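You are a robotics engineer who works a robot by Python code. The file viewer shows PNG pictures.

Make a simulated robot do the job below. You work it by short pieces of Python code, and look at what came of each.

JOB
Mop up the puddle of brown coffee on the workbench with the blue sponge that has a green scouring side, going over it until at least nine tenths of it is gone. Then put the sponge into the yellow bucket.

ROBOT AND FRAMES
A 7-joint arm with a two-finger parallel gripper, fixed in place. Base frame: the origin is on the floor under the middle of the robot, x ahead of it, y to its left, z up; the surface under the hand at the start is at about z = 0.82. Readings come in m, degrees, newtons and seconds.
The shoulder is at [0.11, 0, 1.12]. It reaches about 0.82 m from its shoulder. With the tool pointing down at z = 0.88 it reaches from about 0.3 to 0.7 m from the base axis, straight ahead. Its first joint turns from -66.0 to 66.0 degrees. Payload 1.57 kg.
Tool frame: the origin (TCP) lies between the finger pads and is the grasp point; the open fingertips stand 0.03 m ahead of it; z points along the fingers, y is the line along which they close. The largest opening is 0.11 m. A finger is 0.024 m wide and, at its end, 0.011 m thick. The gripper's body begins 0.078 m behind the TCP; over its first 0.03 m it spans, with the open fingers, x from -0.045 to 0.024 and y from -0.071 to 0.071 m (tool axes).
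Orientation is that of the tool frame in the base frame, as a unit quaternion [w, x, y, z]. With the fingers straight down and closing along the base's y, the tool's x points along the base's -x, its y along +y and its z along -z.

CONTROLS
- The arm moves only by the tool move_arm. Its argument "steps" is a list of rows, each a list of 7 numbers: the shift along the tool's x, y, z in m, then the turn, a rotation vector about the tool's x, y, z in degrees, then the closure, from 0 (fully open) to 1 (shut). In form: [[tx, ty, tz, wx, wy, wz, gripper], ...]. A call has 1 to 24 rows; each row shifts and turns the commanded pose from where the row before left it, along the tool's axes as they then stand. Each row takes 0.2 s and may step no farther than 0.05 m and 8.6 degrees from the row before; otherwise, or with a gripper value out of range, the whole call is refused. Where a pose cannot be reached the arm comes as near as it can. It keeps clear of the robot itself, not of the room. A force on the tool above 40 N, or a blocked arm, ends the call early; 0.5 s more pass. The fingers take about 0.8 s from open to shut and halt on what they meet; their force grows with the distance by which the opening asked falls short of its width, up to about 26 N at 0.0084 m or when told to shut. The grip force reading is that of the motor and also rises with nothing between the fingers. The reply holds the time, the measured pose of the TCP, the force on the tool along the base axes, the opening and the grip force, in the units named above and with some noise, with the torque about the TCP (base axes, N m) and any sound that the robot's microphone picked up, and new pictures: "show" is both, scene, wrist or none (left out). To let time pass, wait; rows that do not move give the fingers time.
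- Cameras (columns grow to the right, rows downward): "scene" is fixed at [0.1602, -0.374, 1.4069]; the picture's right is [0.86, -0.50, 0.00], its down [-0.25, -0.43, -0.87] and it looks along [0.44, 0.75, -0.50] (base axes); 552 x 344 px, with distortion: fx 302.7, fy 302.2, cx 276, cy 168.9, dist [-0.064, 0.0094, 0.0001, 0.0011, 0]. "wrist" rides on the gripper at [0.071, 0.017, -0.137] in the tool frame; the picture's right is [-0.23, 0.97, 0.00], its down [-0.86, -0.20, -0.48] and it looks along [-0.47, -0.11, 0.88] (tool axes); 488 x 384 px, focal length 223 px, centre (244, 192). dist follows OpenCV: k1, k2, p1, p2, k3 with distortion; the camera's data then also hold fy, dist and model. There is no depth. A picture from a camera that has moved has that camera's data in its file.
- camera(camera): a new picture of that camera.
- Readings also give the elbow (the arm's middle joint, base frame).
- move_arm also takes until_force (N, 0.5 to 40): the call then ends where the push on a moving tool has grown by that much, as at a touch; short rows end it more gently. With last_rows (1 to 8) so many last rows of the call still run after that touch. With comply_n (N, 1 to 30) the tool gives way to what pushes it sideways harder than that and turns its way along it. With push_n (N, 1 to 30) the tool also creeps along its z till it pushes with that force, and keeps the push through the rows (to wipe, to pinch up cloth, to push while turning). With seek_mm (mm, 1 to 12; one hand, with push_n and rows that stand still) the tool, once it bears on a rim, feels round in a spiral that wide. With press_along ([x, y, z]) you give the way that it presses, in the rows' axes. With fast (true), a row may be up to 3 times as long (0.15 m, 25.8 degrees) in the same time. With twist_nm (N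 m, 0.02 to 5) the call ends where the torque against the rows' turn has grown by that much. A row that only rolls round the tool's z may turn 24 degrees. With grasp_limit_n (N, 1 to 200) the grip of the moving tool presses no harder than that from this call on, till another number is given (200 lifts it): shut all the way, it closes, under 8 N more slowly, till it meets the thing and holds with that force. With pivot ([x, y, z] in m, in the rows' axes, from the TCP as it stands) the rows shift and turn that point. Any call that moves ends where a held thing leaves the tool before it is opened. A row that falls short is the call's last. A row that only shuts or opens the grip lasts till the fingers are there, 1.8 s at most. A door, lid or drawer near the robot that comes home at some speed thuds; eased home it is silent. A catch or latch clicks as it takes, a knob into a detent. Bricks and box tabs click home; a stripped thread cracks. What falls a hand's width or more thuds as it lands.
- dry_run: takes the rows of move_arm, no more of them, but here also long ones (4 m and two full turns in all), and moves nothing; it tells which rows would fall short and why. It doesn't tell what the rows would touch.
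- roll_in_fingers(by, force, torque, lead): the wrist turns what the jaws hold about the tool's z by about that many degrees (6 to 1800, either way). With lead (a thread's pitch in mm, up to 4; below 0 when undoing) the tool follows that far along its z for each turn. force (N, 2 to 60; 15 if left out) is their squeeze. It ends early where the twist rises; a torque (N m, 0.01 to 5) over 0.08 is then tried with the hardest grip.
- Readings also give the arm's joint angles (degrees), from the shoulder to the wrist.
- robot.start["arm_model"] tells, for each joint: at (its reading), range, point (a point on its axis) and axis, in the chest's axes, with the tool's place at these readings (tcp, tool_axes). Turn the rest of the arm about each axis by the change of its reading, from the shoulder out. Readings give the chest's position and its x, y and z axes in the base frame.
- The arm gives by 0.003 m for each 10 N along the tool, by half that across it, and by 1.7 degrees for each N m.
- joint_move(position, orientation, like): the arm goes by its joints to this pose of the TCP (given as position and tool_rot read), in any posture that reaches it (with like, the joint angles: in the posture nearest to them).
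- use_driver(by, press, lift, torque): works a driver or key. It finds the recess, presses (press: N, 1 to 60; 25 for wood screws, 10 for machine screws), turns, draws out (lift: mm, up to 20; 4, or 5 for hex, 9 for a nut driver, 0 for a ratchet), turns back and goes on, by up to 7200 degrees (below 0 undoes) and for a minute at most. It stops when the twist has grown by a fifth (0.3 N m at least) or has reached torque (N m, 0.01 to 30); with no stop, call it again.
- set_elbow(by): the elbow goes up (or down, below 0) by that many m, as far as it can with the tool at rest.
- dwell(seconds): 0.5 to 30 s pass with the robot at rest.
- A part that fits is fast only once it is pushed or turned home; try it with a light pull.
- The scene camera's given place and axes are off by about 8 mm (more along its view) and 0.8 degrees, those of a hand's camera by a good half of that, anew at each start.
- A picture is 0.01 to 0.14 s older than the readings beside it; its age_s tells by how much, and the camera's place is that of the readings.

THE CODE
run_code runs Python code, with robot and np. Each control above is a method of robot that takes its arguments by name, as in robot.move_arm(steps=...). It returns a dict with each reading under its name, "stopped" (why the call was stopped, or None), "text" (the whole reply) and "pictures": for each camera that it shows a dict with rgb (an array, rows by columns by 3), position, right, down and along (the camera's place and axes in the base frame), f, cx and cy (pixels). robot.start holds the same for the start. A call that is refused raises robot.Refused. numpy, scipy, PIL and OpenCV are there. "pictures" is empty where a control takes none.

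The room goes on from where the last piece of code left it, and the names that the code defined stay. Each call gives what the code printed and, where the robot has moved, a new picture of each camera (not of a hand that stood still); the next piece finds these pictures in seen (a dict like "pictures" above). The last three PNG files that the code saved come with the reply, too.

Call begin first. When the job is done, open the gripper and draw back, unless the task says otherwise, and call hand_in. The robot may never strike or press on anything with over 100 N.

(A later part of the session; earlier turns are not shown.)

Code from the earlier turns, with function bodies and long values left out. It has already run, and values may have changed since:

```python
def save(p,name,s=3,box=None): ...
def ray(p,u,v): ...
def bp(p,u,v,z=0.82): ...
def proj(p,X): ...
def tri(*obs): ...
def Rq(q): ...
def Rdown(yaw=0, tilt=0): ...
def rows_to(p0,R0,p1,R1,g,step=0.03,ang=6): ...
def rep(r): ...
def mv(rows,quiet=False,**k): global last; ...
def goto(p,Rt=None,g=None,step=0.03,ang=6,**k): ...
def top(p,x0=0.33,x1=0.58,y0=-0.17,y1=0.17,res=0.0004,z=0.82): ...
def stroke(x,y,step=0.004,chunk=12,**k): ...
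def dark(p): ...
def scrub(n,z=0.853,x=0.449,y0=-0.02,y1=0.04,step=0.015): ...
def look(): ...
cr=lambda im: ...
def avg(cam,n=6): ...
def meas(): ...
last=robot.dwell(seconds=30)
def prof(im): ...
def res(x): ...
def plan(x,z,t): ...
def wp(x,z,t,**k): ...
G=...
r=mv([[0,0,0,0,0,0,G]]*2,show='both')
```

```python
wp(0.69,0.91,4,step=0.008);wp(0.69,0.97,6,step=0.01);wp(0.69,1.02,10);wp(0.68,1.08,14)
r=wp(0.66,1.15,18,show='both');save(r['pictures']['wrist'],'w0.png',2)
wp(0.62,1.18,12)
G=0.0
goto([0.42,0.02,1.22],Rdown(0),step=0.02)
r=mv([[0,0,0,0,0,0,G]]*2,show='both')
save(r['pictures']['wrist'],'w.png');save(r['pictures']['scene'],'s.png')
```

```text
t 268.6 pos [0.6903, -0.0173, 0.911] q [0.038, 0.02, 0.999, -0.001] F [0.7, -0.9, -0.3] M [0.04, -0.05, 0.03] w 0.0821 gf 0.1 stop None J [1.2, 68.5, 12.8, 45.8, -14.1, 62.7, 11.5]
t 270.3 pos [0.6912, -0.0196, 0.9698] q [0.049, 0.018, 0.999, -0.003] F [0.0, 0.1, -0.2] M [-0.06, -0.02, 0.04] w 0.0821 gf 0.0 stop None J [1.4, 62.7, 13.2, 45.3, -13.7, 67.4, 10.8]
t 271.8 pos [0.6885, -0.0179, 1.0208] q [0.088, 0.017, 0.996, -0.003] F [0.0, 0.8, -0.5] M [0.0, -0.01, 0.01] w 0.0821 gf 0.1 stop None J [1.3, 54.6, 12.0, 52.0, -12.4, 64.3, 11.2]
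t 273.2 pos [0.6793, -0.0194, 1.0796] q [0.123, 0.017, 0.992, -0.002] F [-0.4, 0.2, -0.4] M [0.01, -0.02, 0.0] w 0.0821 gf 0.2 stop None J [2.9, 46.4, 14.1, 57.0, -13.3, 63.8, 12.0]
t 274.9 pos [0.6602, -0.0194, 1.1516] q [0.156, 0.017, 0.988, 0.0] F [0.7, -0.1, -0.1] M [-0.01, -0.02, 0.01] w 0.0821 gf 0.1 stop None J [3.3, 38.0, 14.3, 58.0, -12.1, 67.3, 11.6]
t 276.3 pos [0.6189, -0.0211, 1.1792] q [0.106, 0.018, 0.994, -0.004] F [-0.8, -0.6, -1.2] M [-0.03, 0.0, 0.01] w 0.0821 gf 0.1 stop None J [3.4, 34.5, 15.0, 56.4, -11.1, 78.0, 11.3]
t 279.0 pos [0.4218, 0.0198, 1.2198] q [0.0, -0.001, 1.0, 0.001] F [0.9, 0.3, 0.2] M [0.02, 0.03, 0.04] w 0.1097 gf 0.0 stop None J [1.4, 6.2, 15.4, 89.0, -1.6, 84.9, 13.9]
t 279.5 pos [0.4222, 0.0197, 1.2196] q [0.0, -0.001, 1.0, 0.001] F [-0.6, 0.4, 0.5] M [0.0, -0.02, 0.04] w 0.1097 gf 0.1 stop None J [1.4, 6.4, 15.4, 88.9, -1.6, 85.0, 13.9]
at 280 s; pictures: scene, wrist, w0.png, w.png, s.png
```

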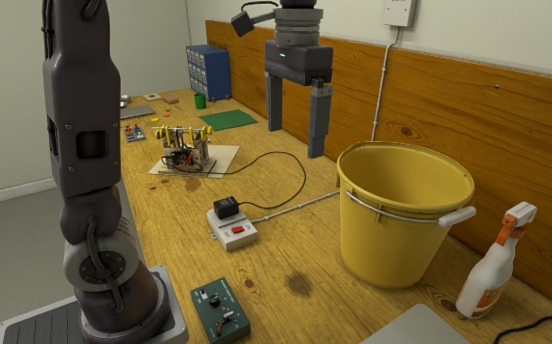

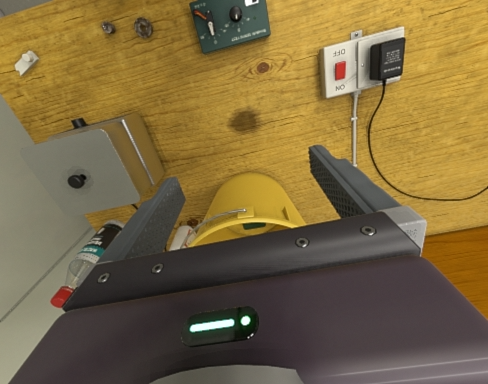

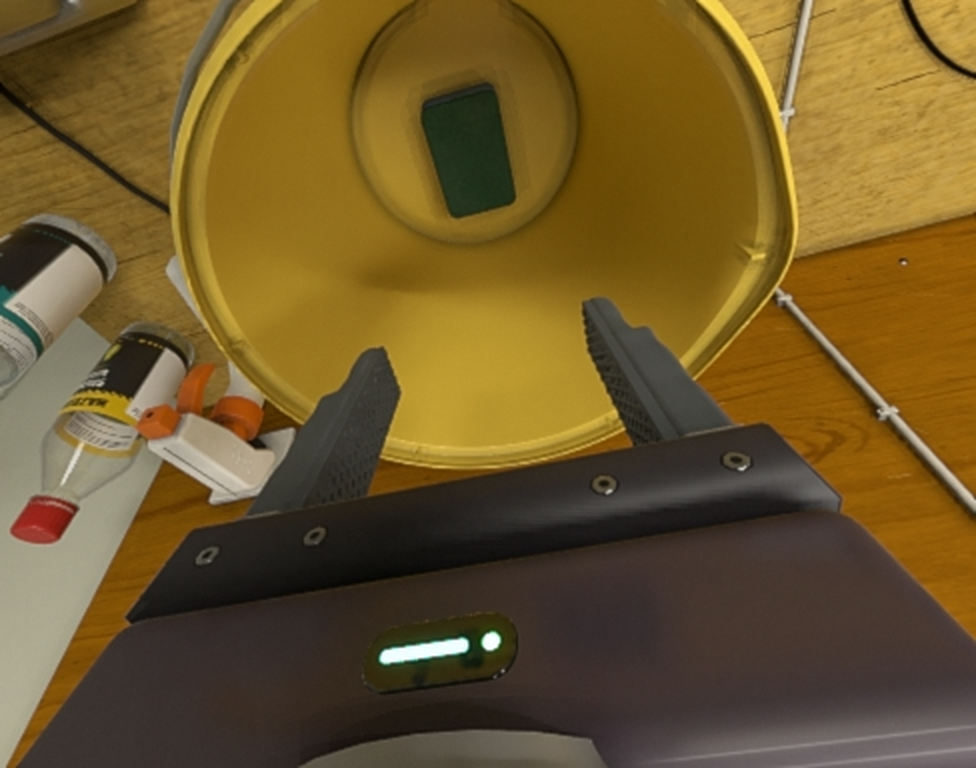

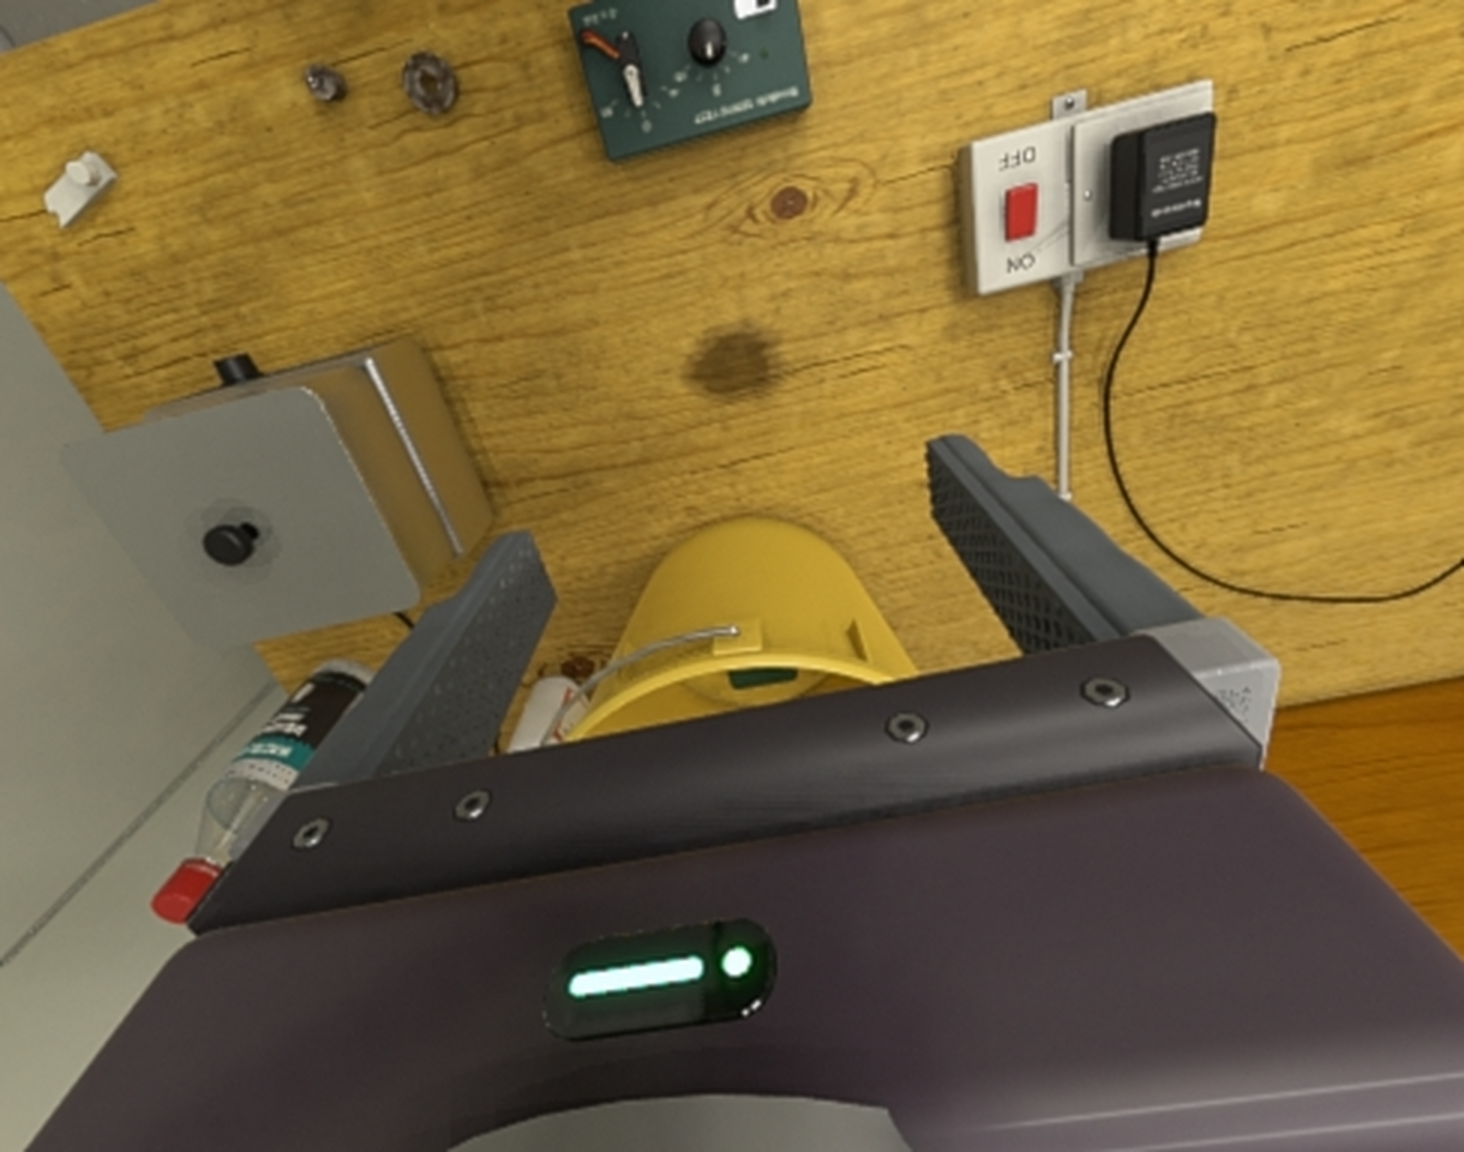

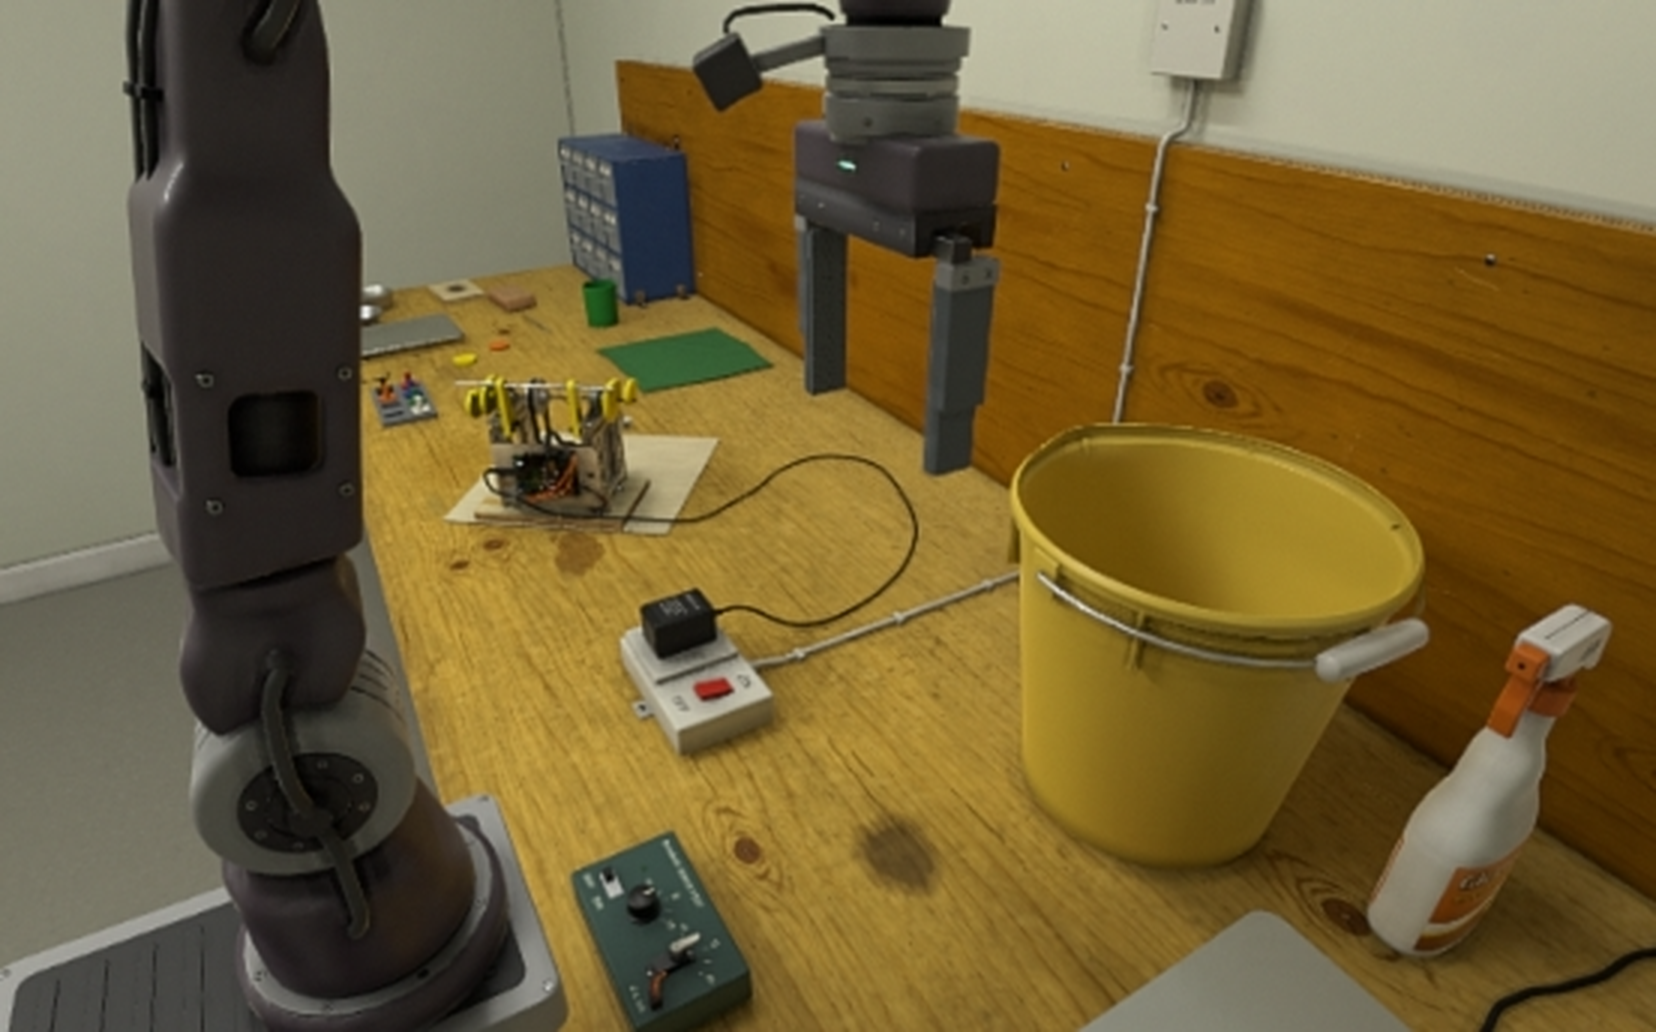

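Request:
hand_in()

```text
Handed in.
```

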